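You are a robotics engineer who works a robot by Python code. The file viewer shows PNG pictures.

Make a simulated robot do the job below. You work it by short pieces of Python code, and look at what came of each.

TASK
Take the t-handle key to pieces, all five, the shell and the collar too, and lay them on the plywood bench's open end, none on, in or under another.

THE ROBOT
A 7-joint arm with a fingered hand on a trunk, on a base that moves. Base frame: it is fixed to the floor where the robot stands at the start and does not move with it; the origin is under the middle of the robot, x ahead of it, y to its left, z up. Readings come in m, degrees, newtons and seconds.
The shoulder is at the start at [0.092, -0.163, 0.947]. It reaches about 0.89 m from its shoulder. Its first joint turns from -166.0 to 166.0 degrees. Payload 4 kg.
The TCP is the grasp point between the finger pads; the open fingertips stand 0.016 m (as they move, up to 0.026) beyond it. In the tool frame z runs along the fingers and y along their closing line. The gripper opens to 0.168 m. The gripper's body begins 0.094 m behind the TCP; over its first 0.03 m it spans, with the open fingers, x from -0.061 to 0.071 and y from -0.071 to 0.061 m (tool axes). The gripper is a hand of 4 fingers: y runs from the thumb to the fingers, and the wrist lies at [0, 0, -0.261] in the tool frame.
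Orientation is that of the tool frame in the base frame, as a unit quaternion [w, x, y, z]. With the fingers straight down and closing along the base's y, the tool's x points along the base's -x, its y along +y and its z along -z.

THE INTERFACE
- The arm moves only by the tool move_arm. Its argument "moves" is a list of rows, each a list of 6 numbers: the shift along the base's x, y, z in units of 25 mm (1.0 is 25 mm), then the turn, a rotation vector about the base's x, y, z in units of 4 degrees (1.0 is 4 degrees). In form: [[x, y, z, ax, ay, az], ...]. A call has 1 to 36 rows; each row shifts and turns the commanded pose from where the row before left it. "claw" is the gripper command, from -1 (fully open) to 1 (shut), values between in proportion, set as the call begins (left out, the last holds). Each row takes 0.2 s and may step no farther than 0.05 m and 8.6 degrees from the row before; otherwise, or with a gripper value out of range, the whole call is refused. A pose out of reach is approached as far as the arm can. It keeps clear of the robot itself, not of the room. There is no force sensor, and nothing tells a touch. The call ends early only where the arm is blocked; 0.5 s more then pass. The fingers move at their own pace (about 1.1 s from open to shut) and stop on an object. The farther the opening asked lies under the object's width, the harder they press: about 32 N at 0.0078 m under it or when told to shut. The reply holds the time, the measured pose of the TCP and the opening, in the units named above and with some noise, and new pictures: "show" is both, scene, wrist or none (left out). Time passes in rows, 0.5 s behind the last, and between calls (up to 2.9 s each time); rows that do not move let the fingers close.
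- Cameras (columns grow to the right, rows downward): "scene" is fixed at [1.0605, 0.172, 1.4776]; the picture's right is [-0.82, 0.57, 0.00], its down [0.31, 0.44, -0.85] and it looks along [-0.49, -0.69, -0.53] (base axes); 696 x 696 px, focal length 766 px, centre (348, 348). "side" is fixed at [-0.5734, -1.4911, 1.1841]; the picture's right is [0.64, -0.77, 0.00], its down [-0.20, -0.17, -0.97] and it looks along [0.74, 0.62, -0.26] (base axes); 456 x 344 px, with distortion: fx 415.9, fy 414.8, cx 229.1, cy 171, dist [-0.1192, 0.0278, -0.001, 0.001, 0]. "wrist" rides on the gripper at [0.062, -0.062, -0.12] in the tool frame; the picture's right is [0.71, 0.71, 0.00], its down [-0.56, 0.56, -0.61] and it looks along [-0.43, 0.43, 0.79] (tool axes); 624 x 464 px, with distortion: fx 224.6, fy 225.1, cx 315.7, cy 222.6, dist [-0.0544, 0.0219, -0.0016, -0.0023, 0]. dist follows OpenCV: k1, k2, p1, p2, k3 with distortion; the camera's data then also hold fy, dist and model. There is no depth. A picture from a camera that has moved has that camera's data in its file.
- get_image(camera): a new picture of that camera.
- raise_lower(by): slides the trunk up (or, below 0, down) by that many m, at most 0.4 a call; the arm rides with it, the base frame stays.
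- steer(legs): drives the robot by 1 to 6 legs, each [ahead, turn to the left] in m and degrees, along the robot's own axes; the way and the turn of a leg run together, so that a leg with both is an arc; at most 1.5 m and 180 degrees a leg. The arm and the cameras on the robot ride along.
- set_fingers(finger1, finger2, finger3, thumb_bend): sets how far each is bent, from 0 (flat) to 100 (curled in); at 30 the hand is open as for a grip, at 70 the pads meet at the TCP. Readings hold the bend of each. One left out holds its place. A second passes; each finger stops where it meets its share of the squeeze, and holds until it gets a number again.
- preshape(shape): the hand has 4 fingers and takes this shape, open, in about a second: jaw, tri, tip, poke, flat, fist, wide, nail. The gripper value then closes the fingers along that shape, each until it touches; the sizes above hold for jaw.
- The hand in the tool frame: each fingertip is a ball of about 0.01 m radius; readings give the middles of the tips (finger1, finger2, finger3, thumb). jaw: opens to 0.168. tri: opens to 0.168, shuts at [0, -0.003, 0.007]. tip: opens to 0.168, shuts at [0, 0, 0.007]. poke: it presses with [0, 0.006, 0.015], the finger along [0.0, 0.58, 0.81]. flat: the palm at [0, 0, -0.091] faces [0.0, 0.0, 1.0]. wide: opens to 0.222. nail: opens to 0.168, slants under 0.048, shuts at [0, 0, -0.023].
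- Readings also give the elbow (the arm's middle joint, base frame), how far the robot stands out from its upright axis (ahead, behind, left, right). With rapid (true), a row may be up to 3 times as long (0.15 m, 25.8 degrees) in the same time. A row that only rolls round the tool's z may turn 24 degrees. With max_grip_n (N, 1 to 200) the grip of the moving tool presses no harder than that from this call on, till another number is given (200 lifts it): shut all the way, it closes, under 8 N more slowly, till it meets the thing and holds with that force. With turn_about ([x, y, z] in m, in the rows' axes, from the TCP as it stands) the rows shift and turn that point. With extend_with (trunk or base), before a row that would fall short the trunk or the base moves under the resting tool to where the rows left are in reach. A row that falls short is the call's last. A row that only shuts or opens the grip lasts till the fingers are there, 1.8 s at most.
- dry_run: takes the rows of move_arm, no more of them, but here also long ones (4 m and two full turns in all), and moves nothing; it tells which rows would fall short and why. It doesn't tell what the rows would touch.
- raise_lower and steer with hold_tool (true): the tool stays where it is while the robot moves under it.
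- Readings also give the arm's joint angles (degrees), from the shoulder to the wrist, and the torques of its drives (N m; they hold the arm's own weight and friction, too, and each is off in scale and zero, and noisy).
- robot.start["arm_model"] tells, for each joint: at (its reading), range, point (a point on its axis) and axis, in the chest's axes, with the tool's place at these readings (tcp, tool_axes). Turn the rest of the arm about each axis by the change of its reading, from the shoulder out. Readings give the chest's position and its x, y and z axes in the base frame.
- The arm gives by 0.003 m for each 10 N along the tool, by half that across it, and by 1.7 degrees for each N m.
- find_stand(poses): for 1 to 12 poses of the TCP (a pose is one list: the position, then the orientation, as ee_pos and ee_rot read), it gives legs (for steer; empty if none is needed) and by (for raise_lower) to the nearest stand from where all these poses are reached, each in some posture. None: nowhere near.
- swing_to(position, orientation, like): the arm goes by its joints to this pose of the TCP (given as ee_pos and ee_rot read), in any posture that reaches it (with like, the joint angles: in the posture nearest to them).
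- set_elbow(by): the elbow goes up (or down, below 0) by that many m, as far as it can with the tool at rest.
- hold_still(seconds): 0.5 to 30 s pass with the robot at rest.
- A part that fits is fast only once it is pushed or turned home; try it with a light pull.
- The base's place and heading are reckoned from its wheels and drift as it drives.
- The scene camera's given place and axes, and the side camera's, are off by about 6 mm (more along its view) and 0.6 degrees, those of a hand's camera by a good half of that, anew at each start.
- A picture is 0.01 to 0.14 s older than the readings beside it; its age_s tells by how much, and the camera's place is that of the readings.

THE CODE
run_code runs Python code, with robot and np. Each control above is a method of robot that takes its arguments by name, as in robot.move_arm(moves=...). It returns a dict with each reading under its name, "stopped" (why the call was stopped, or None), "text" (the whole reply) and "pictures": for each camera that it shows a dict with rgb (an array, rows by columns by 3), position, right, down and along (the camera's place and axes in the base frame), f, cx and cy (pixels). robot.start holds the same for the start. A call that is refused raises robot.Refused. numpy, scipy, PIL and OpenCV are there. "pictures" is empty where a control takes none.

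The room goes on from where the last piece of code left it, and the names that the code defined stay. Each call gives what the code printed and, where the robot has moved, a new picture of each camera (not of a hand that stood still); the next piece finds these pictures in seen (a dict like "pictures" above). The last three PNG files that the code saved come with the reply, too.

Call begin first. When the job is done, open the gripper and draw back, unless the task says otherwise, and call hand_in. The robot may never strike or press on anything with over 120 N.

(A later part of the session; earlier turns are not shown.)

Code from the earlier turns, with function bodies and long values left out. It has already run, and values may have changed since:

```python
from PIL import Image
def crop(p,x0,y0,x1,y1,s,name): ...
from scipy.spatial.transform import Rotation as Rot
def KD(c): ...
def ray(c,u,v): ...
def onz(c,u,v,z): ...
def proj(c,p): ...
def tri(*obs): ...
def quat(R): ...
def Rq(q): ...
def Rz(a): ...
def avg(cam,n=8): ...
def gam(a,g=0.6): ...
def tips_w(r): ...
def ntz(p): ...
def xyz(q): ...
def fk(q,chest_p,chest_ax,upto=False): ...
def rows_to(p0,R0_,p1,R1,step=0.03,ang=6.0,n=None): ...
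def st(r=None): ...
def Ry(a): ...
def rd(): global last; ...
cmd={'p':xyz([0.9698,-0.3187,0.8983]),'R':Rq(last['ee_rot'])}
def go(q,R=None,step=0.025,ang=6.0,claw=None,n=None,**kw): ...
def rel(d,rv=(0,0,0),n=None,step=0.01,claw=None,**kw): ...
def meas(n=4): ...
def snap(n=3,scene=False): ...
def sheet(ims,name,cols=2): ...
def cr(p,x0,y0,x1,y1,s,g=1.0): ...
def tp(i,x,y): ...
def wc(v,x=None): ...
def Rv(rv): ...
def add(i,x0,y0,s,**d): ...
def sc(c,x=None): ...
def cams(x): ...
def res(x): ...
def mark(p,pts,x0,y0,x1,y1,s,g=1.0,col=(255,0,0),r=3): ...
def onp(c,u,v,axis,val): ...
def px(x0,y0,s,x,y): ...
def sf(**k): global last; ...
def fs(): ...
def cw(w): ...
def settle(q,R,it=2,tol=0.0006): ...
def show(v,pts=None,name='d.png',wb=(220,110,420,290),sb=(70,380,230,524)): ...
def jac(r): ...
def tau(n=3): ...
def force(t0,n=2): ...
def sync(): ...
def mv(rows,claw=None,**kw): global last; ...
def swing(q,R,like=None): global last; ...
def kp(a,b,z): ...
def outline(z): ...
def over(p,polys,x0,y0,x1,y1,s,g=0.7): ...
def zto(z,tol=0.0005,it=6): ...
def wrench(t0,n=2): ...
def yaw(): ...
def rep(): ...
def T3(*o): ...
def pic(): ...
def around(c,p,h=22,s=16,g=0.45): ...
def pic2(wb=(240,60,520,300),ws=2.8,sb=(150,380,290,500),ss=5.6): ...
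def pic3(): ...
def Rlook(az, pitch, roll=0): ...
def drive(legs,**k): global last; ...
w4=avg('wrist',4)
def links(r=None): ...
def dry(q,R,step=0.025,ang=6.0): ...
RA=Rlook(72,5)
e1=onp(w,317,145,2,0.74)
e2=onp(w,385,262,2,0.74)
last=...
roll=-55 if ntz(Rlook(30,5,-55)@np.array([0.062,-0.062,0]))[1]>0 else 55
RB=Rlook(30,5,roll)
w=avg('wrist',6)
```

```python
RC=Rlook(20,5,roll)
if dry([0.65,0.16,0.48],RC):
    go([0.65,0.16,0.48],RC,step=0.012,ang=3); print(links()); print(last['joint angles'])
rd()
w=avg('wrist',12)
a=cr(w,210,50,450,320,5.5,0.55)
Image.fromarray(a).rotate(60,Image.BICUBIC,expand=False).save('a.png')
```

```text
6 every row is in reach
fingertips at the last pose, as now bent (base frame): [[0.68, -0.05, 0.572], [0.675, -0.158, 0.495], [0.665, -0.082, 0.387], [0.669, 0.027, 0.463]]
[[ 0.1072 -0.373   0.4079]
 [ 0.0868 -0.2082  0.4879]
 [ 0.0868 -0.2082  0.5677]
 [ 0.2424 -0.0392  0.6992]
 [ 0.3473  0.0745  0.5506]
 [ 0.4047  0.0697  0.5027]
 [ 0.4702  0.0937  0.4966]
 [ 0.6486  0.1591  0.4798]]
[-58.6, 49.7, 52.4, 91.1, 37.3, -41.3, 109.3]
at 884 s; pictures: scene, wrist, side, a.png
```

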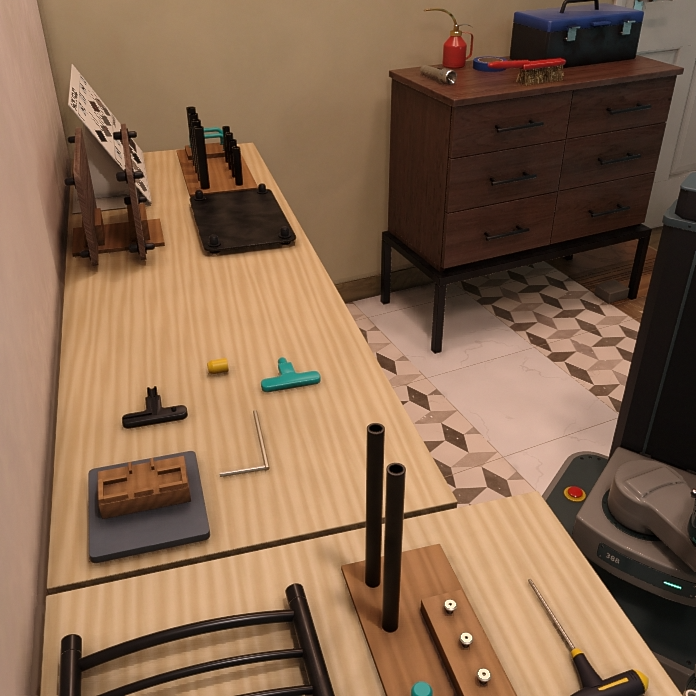

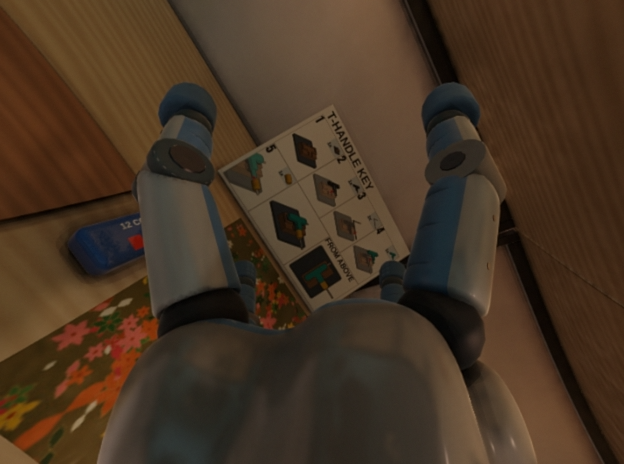

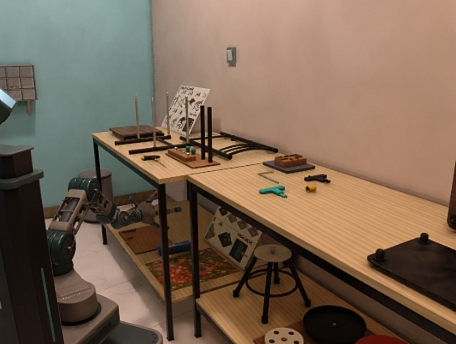

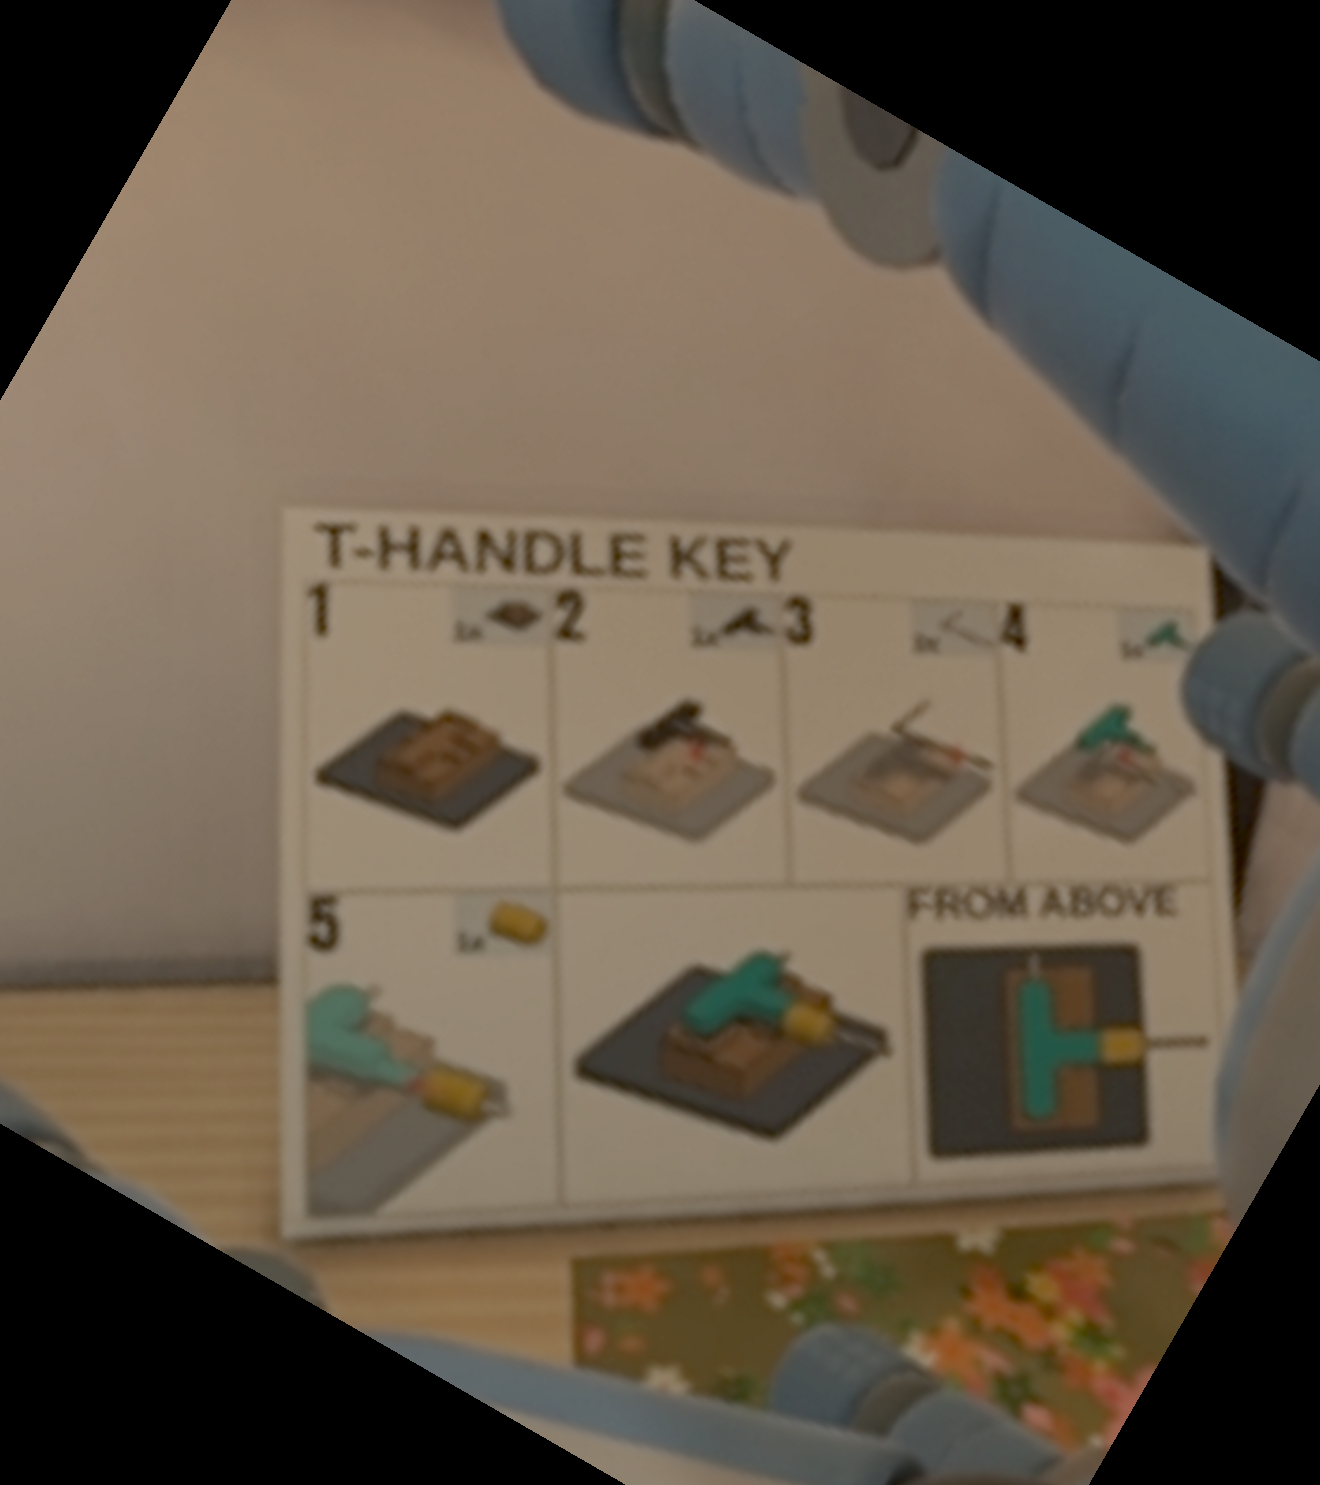

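```python
go([0.50,0.16,0.48],RB,step=0.012,ang=3)
go([0.36,0.30,0.48],Rlook(62,5,roll),step=0.012,ang=3)
go([0.31,0.33,0.54],RA,step=0.015,ang=5)
L=links(); print(L); print(last['joint angles'],last['stands out'])
tp=np.array(last['ee_pos'])+np.array(last['fingertips'])@Rq(last['ee_rot']).T
print([ntz(p) for p in tp])
assert L[:,0].max()<0.36 and max(ntz(p)[0] for p in tp)<0.41
for by in (0.22,0.22):
    r=robot.raise_lower(by=by); last=r; print(r['stopped'],r['trunk travel left (down, up)'],ntz(r['ee_pos']))
    assert not r['stopped']
sync(); print(links())
```

```text
[[ 0.1072 -0.3731  0.4079]
 [ 0.1065 -0.2069  0.4878]
 [ 0.1065 -0.2069  0.5676]
 [ 0.1681 -0.08    0.7915]
 [ 0.2281  0.043   0.6264]
 [ 0.2287  0.0833  0.5632]
 [ 0.2505  0.1495  0.5571]
 [ 0.3099  0.33    0.5403]]
[-51.8, 26.2, 24.4, 125.6, -13.3, -54.2, 123.6] [0.716, 0.255, 0.503, 0.267]
[array([0.3771, 0.3201, 0.6059]), array([0.3739, 0.3104, 0.4731]), array([0.248 , 0.3514, 0.4731]), array([0.2511, 0.3617, 0.6051])]
None [-0.272, 0.318] [0.3096 0.3304 0.7596]
None [-0.492, 0.098] [0.31   0.3295 0.9802]
[[ 0.1082 -0.3727  0.8479]
 [ 0.1171 -0.2068  0.9278]
 [ 0.1171 -0.2068  1.0076]
 [ 0.1715 -0.08    1.2335]
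 [ 0.2254  0.0452  1.0679]
 [ 0.2295  0.0834  1.0036]
 [ 0.2512  0.1497  0.9974]
 [ 0.3105  0.3302  0.9805]]
at 901 s; pictures: scene, wrist, side
```

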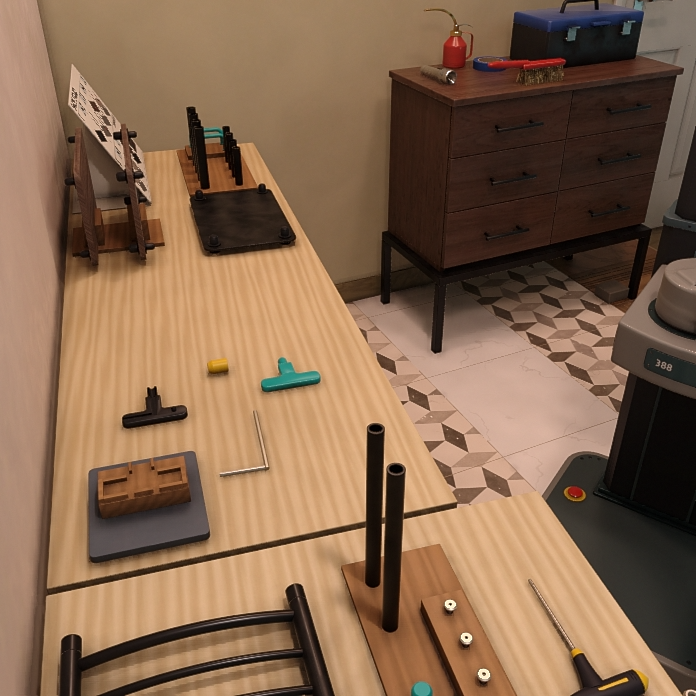

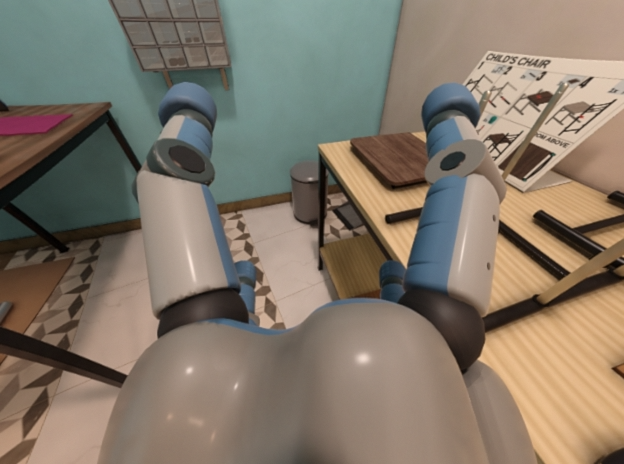

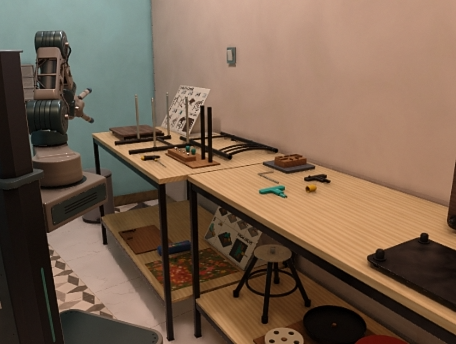

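```python
print('stand leg',onp(w4,270,214,2,0.0),onp(w4,271,253,2,0.0))
go([0.24,0.08,1.10],Ry(207))
go([0.40,-0.16,1.12],Ry(260))
go([0.43,-0.20,1.12],Ry(308)); st(); print(last['stands out'])
r=drive([[0,-106]])
assert not r['stopped']
```

```text
stand leg [-0.3574 -0.5729  0.    ] [-0.5157 -0.9091  0.    ]
t 910.3 ntz [ 0.4304 -0.1991  1.1204] rv [ -0.37   0.06 -52.21] w 0.1673 stop None 
  q [33.9, -41.2, -16.5, 90.9, -0.2, 105.9, 8.0] tau [0.36, 0.1, -3.22, -5.42, 0.14, -0.07, 0.0] 
  bend [30.0, 30.0, 30.0, 29.0] tips [[0.0944, -0.0006, 0.0057], [0.0003, 0.0937, 0.0073], [-0.0934, 0.0002, 0.0069], [-0.0001, -0.0937, 0.0059]]
[0.527, 0.255, 0.267, 0.267]
STEER stopped: None
time: 915.0
elbow: [-0.1666, -0.5751, 1.271]
trunk travel left (down, up): [-0.492, 0.098]
robot x, y, heading: [-0.0804, -0.4046, -86.5]
stands out: [0.526, 0.261, 0.267, 0.267]
base ntz [ 0.0586 -0.4083  0.    ] heading -67.1
at 917 s; pictures: scene, wrist, side
```

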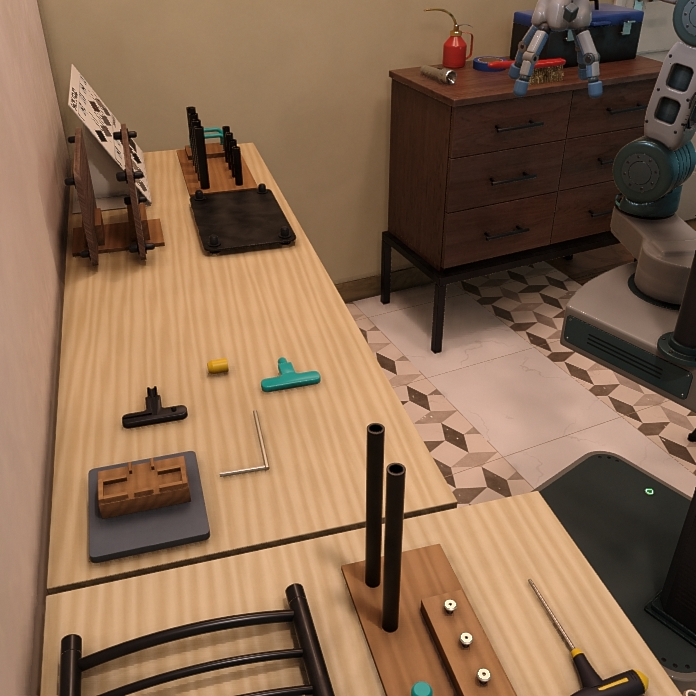

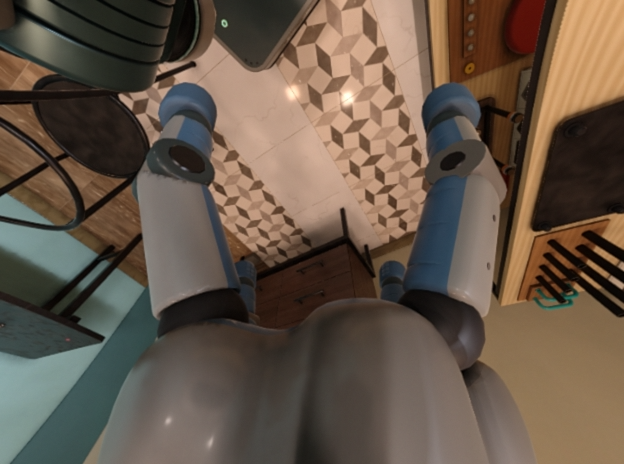

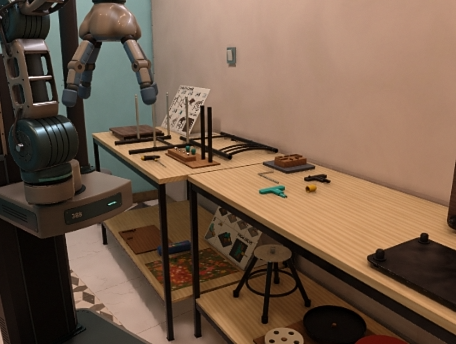

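```python
w=avg('wrist',3); f=onp(w,194,65,2,0.0); print('near foot',f)
nb=np.array([0.0586,-0.4083])+0.16*np.array([np.cos(np.radians(-67.1)),np.sin(np.radians(-67.1))]); print(nb,np.linalg.norm(nb-f[:2]))
assert np.linalg.norm(nb-f[:2])>0.40
r=drive([[0.16,0]]); assert not r['stopped']
r=drive([[0,67]]); assert not r['stopped']
b=last['robot x, y, heading']; bn=ntz(np.array([b[0],b[1],0]))[0]
r=drive([[0.27-bn,0]])
```

```text
near foot [-0.3392 -0.5699  0.    ]
[ 0.1209 -0.5557] 0.4602897642362005
STEER stopped: None
time: 918.2
elbow: [-0.1587, -0.7321, 1.2681]
trunk travel left (down, up): [-0.492, 0.098]
robot x, y, heading: [-0.0676, -0.5677, -87.0]
stands out: [0.527, 0.264, 0.267, 0.267]
base ntz [ 0.1246 -0.5577  0.    ] heading -67.6
STEER stopped: None
time: 922.9
elbow: [0.0419, -0.7165, 1.2693]
trunk travel left (down, up): [-0.492, 0.098]
robot x, y, heading: [-0.0727, -0.5708, -20.3]
stands out: [0.526, 0.263, 0.267, 0.267]
base ntz [ 0.121  -0.5625  0.    ] heading -0.9000000000000021
STEER stopped: None
time: 926.0
elbow: [0.1821, -0.766, 1.2691]
trunk travel left (down, up): [-0.492, 0.098]
robot x, y, heading: [0.0674, -0.621, -20.2]
stands out: [0.527, 0.26, 0.267, 0.267]
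base ntz [ 0.2695 -0.5634  0.    ] heading -0.8000000000000007
at 928 s; pictures: scene, wrist, side
```

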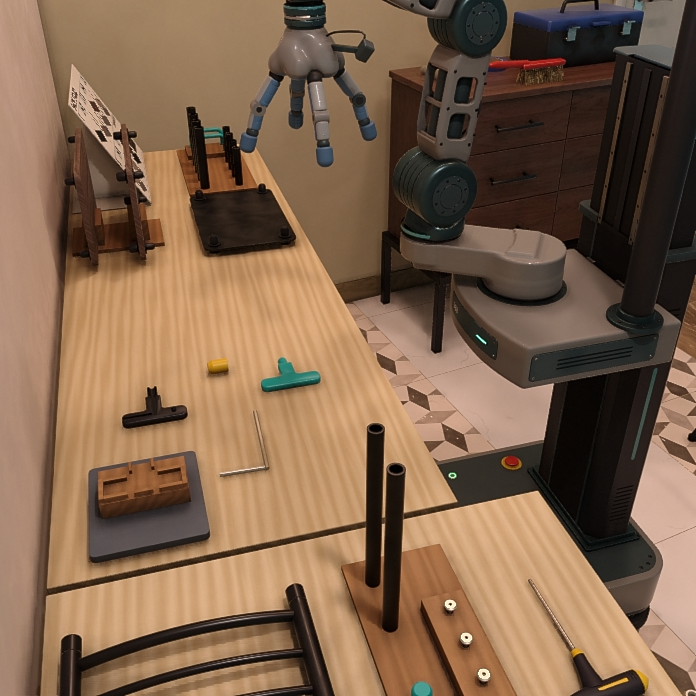

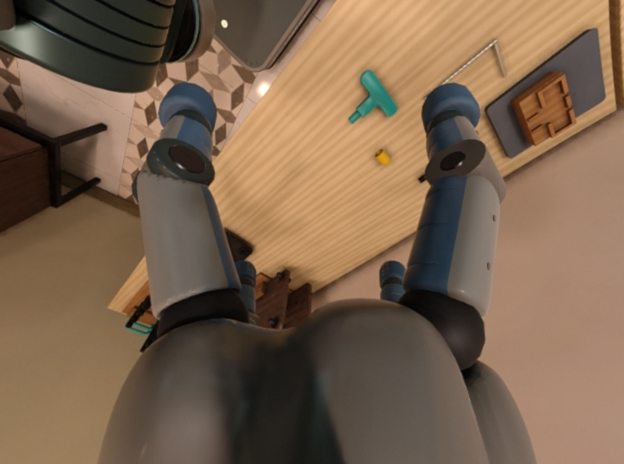

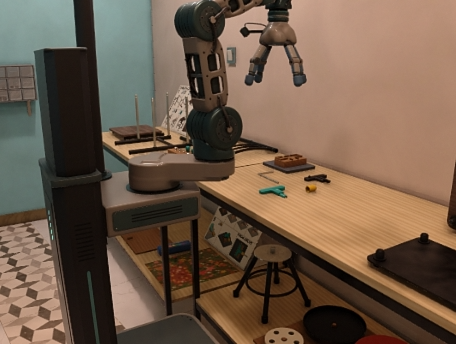

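```python
go([0.76,-0.53,0.95],Ry(-60))
go([0.76,-0.53,0.86],Ry(-45)); st()
va=snap(4,scene=True)
old=np.array([[0.76,-0.52,0.755],[0.76,-0.595,0.748],[0.87,-0.597,0.751],[0.84,-0.329,0.744],[0.84,-0.467,0.744],[0.986,-0.49,0.755]])
Image.fromarray(mark(wc(va),[xyz(p) for p in old],0,0,624,464,2.5,0.7)).save('a.png')
tips=va['tcp']+va['tips']@va['R'].T
Image.fromarray(mark(sc(va['scene']),list(tips)+[xyz(p) for p in old],100,240,400,500,5,0.7)).save('b.png')
```

```text
t 931.1 ntz [ 0.7604 -0.5308  0.861 ] rv [ -0.1   -0.14 -44.87] w 0.1673 stop None 
  q [28.9, -52.0, 4.8, 122.4, 0.1, 52.8, -23.0] tau [0.5, 0.54, -6.88, -5.52, 0.04, 0.13, 0.02] 
  bend [30.0, 30.0, 30.0, 29.0] tips [[0.0944, -0.0006, 0.0057], [0.0003, 0.0937, 0.0073], [-0.0934, 0.0002, 0.0069], [-0.0001, -0.0937, 0.0059]]
at 933 s; pictures: scene, wrist, side, a.png, b.png
```

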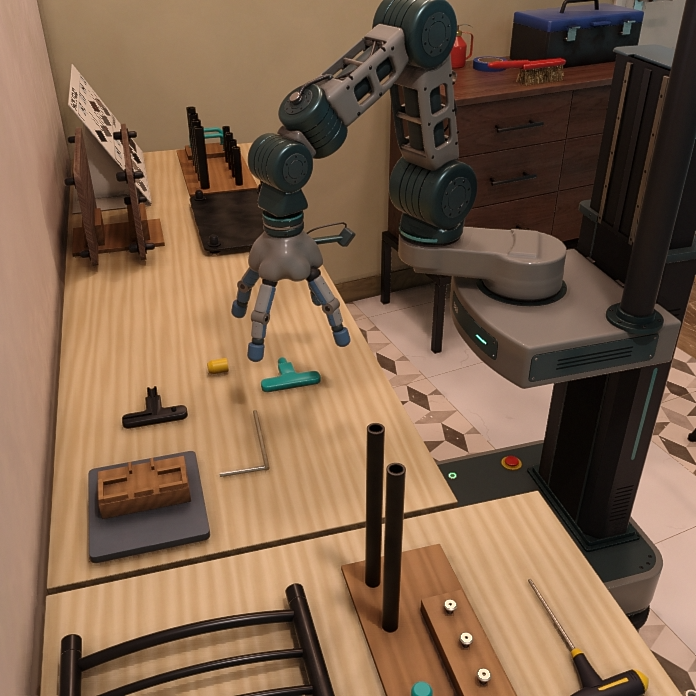

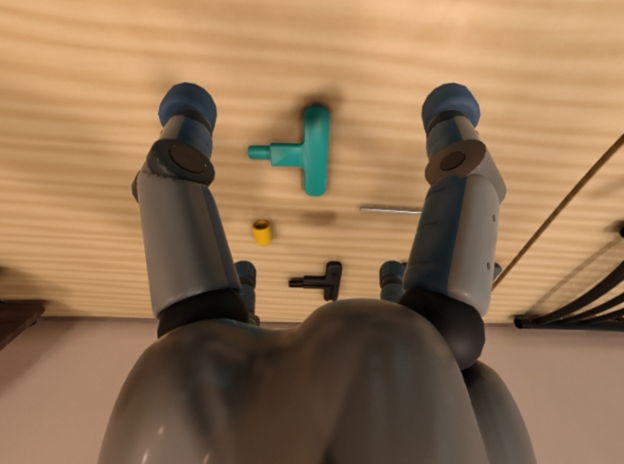

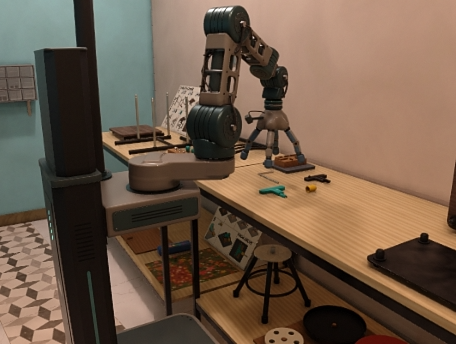

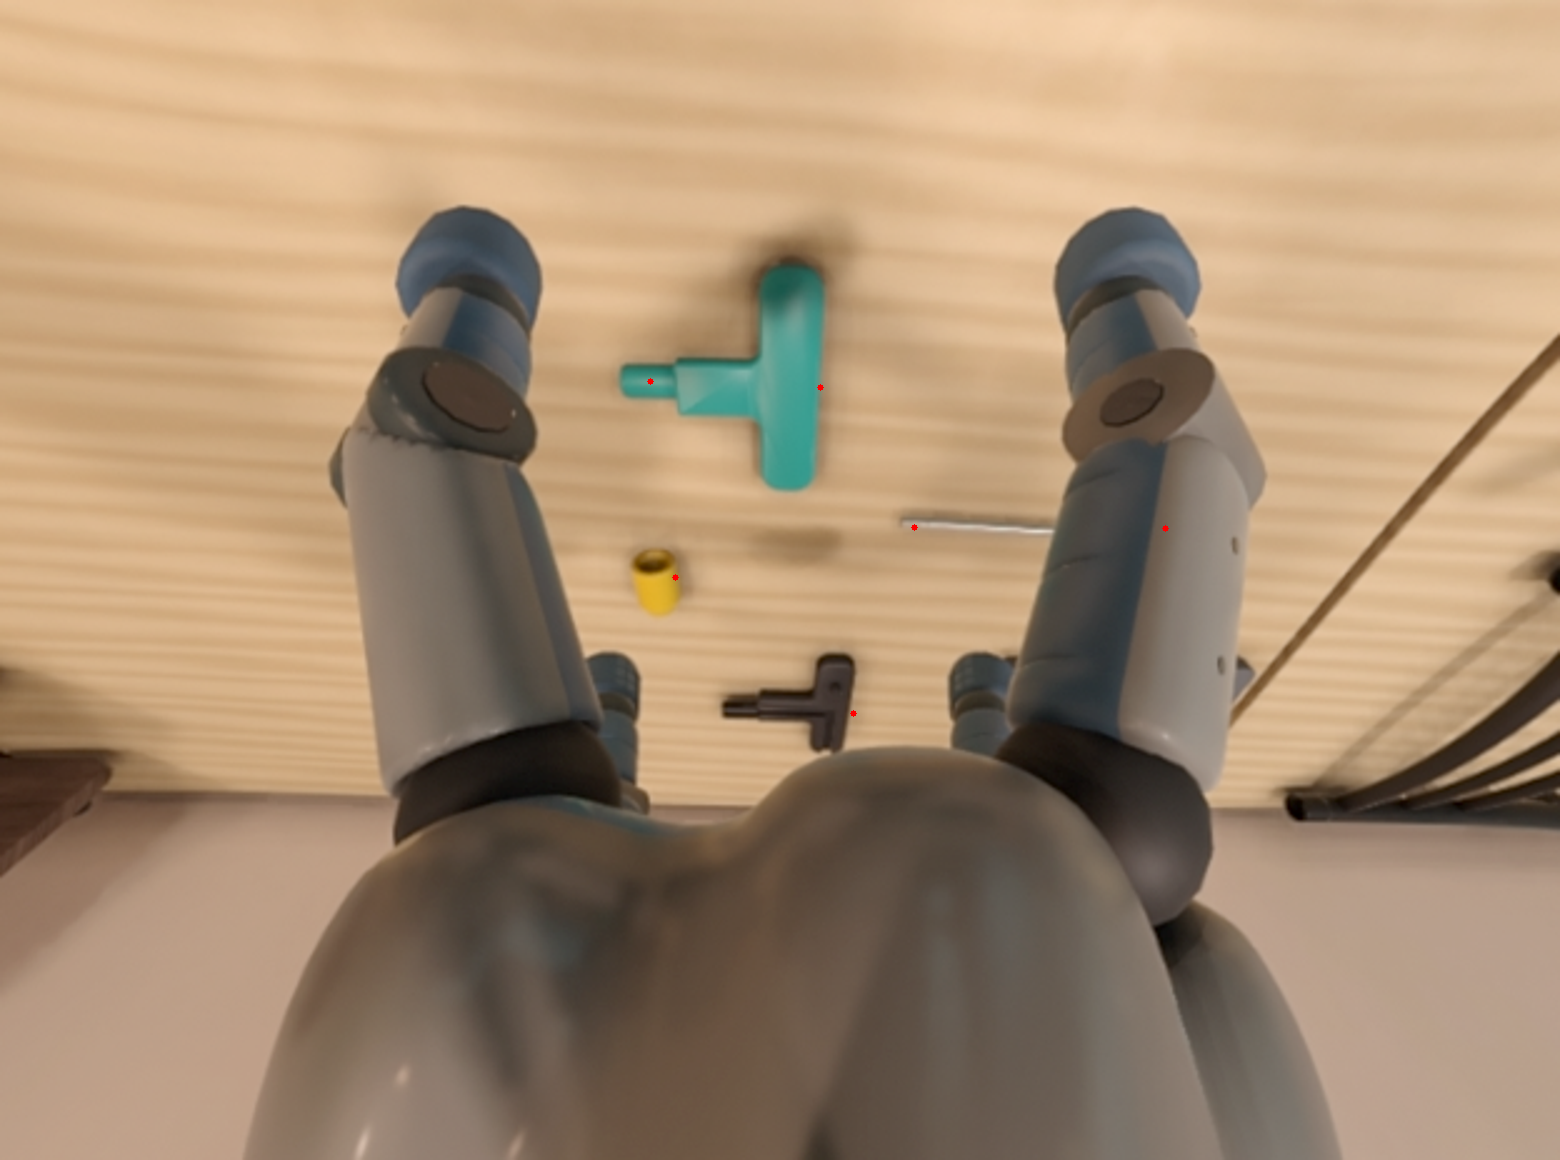

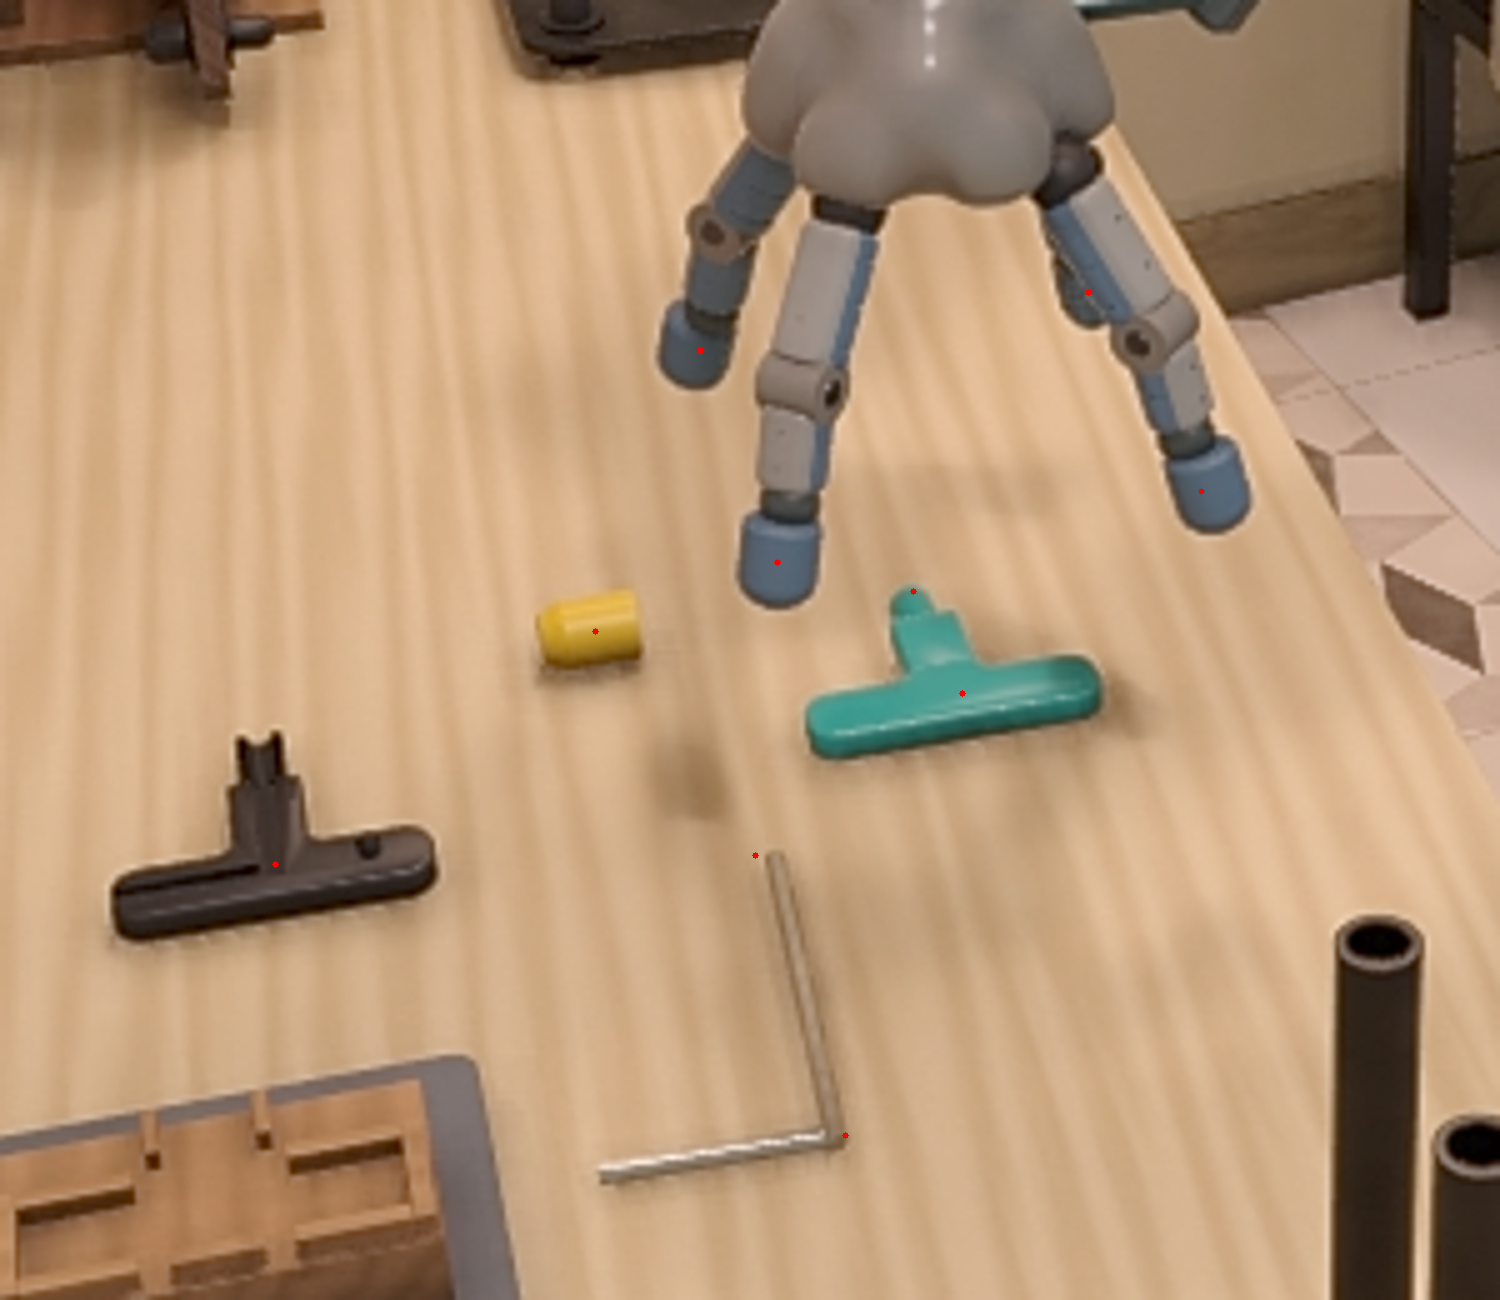

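```python
W=wc(va)
def o(x,y,z,W_=None,s=2.5): return onp(W_ or W,*px(0,0,s,x,y),2,z)
for nm,(x,y,z) in dict(s_back=(823,386,0.751),s_front1=(760,330,0.751),s_front2=(760,440,0.751),s_end1=(792,264,0.743),s_end2=(788,490,0.753),s_neck1=(720,358,0.742),s_neck2=(720,416,0.753),s_tip=(620,381,0.746),collar=(657,582,0.751),ktip=(901,522,0.744),b_mid=(833,705,0.755),b_tip=(723,707,0.753)).items():
    print(nm,o(x,y,z))
```

```text
s_back [ 0.7608 -0.5189  0.751 ]
s_front1 [ 0.7372 -0.5457  0.751 ]
s_front2 [ 0.7867 -0.5472  0.751 ]
s_end1 [ 0.7137 -0.5326  0.743 ]
s_end2 [ 0.8122 -0.5342  0.753 ]
s_neck1 [ 0.7517 -0.5642  0.742 ]
s_neck2 [ 0.774  -0.5647  0.753 ]
s_tip [ 0.7606 -0.609   0.746 ]
collar [ 0.8732 -0.6076  0.751 ]
ktip [ 0.8367 -0.4746  0.744 ]
b_mid [ 0.9764 -0.5042  0.755 ]
b_tip [ 0.9819 -0.5783  0.753 ]
at 933 s; pictures: none, as the robot has not moved
```

```python
R45=Ry(-45.5)
go([0.762,-0.5335,0.80],R45,step=0.015,claw=cw(0.072),max_grip_n=8); rd(); fs()
t0=tau(); rep()
go([0.762,-0.5335,0.77],R45,step=0.005); rep()
go([0.762,-0.5335,0.762],R45,step=0.003); rep()
ims=[]
def pic4(sb): pic2(wb=(180,80,450,310),ws=2.9,sb=sb,ss=5.6)
pic4((220,300,360,420))
mv([[0]*6]*3,claw=cw(0.03),max_grip_n=8); rd(); rd(); fs(); rep()
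pic4((220,300,360,420)); sheet(ims,'a.png')
```

```text
0.0703 jaw [53.0, 53.0, 53.0, 53.0] [[0.0445, -0.0006, 0.007], [-0.0013, 0.046, 0.007], [-0.0448, 0.0002, 0.0062], [-0.0001, -0.045, 0.0066]]
[ 0.7633 -0.5341  0.7993] cz 0.8 yaw 0.26 W [-0.02  0.13 -0.17 -0.02 -0.    0.04] t7 -0.03 0.0721
[ 0.7616 -0.5335  0.7711] cz 0.77 yaw 0.26 W [-0.14 -0.04  0.06 -0.   -0.02  0.02] t7 0.0 0.0722
[ 0.7625 -0.5329  0.7629] cz 0.762 yaw 0.26 W [-0.18 -0.13  0.48  0.01 -0.02  0.  ] t7 0.02 0.0722
0.0289 jaw [63.0, 63.0, 63.0, 63.0] [[0.0251, 0.0003, 0.007], [-0.0003, 0.0238, 0.0065], [-0.0234, 0.0007, 0.0064], [-0.0004, -0.0243, 0.0072]]
[ 0.7631 -0.5336  0.7645] cz 0.762 yaw 0.01 W [-0.17  0.79 -4.32 -0.   -0.03  0.01] t7 0.0 0.0303
at 946 s; pictures: scene, wrist, side, a.png
```

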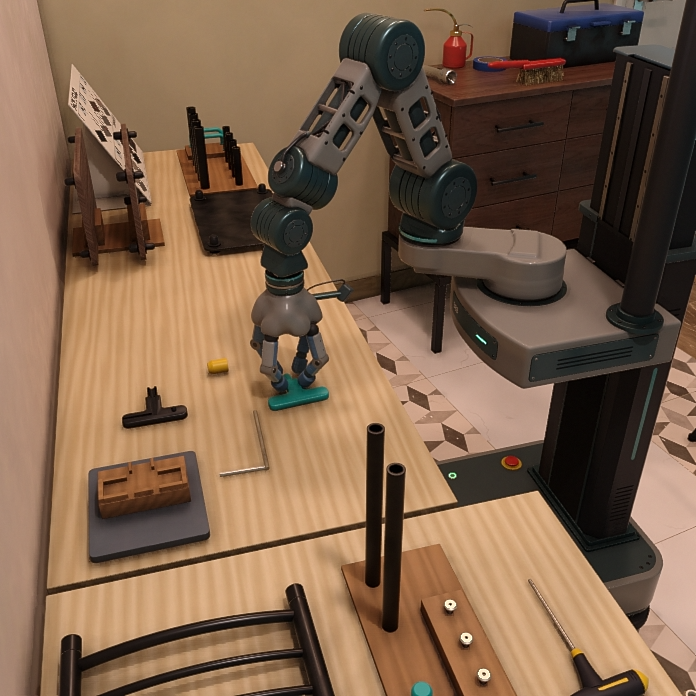

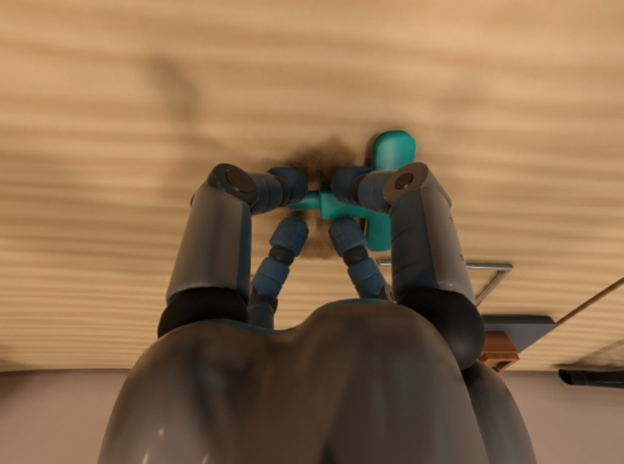

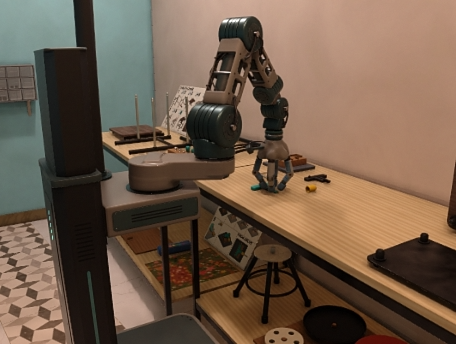

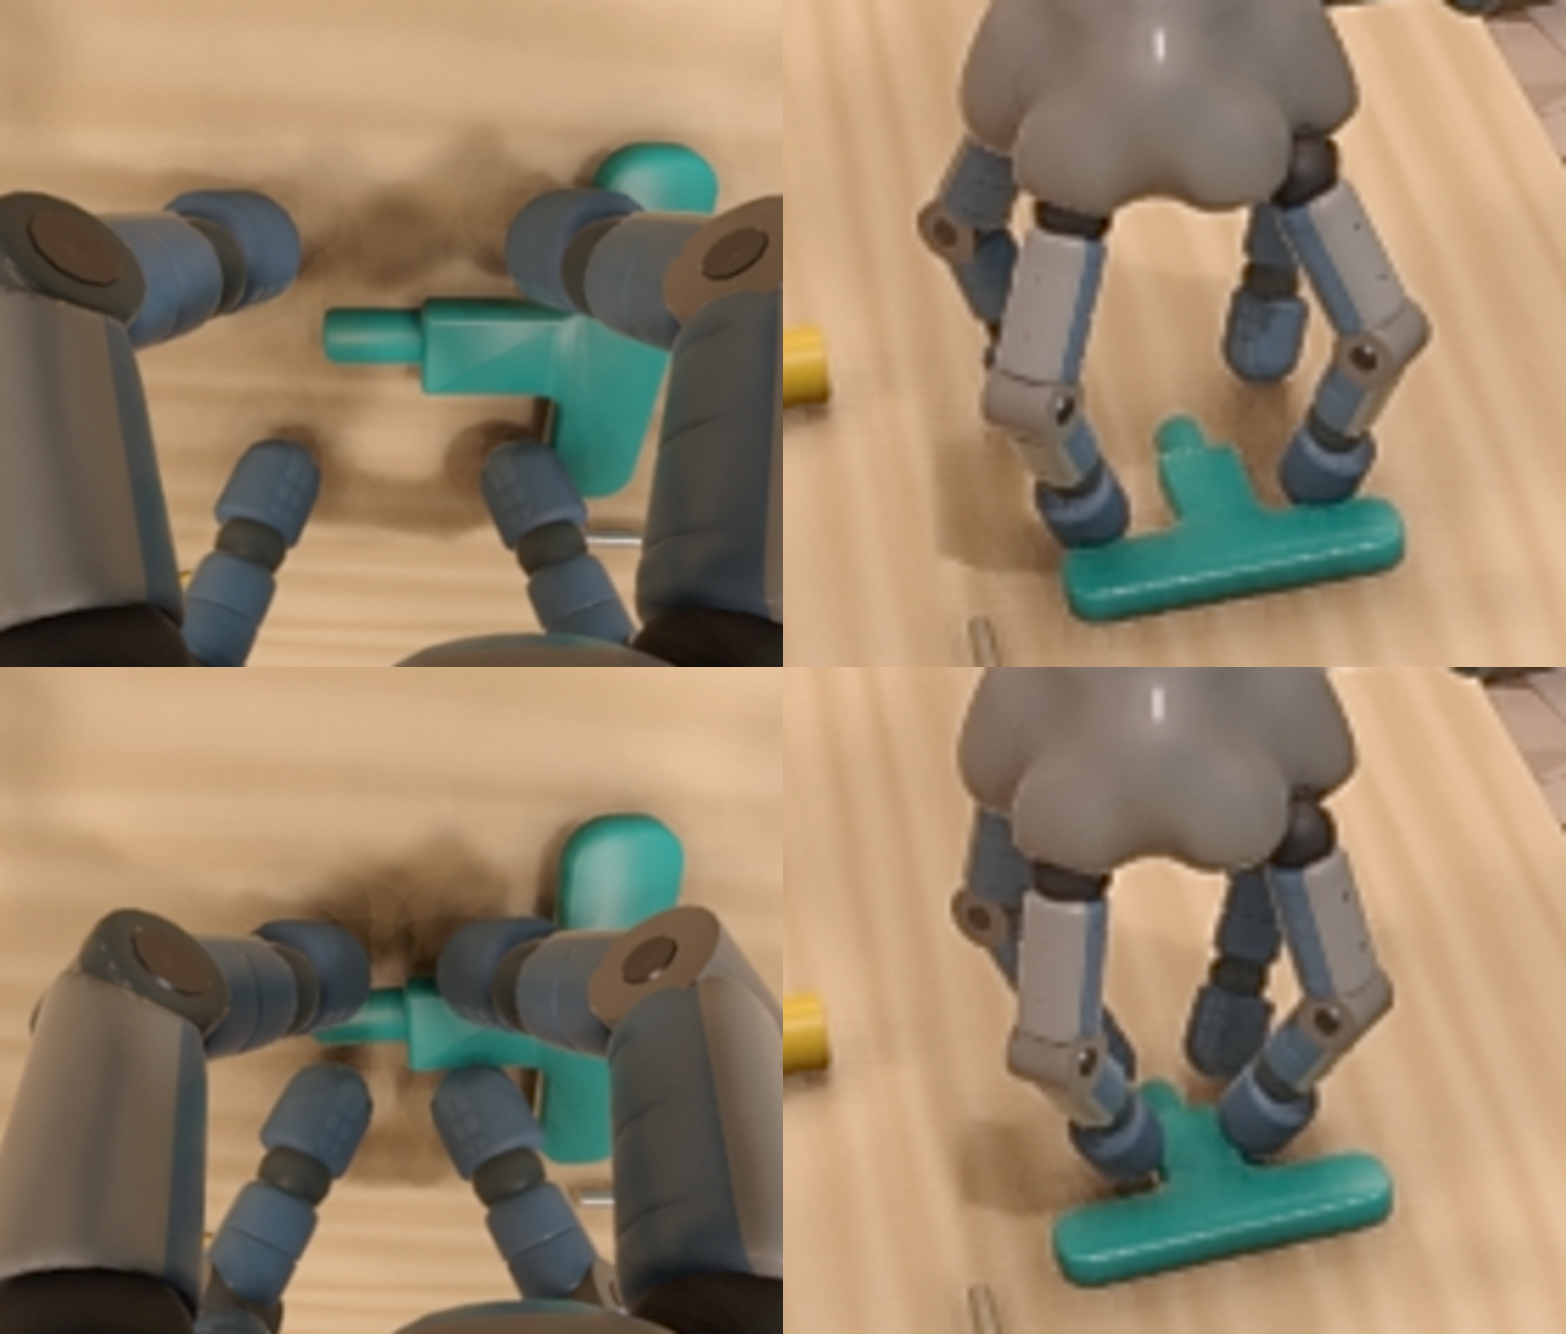

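```python
mv([[0]*6]*3,claw=cw(0.055)); rd(); fs(); rep(); print(last['robot x, y, heading'],last['joint angles'])
vb=snap(4,scene=True)
W2=wc(vb)
Image.fromarray(cr(vb,200,100,560,330,4.3,0.7)).save('a.png')
tips=vb['tcp']+vb['tips']@vb['R'].T
print([ntz(p) for p in tips])
Image.fromarray(mark(sc(vb['scene']),list(tips),180,300,380,490,7,0.7)).save('b.png')
sheet([cr(va['scene'],180,300,380,490,3.9,0.7),cr(vb['scene'],180,300,380,490,3.9,0.7)],'c.png')
print('ktip',onp(W2,378,263,2,0.744),'kcorner',onp(W2,510,267,2,0.744))
```

```text
0.0546 jaw [57.0, 57.0, 57.0, 57.0] [[0.037, -0.0002, 0.0066], [0.0001, 0.0372, 0.0069], [-0.0365, -0.0005, 0.0079], [0.0003, -0.037, 0.0069]]
[ 0.7623 -0.533   0.7624] cz 0.762 yaw 0.17 W [-0.29 -0.03  0.48  0.   -0.02  0.01] t7 0.02 0.0546
[0.0671, -0.6209, -20.2] [28.6, -50.9, 19.4, 127.4, 0.0, 33.3, -23.1]
[array([ 0.7363, -0.5068,  0.7557]), array([ 0.7888, -0.5069,  0.7553]), array([ 0.7875, -0.5595,  0.7544]), array([ 0.7357, -0.5588,  0.7555])]
ktip [ 0.8353 -0.4748  0.744 ] kcorner [ 0.843  -0.3385  0.744 ]
at 950 s; pictures: scene, wrist, side, a.png, b.png, c.png
```

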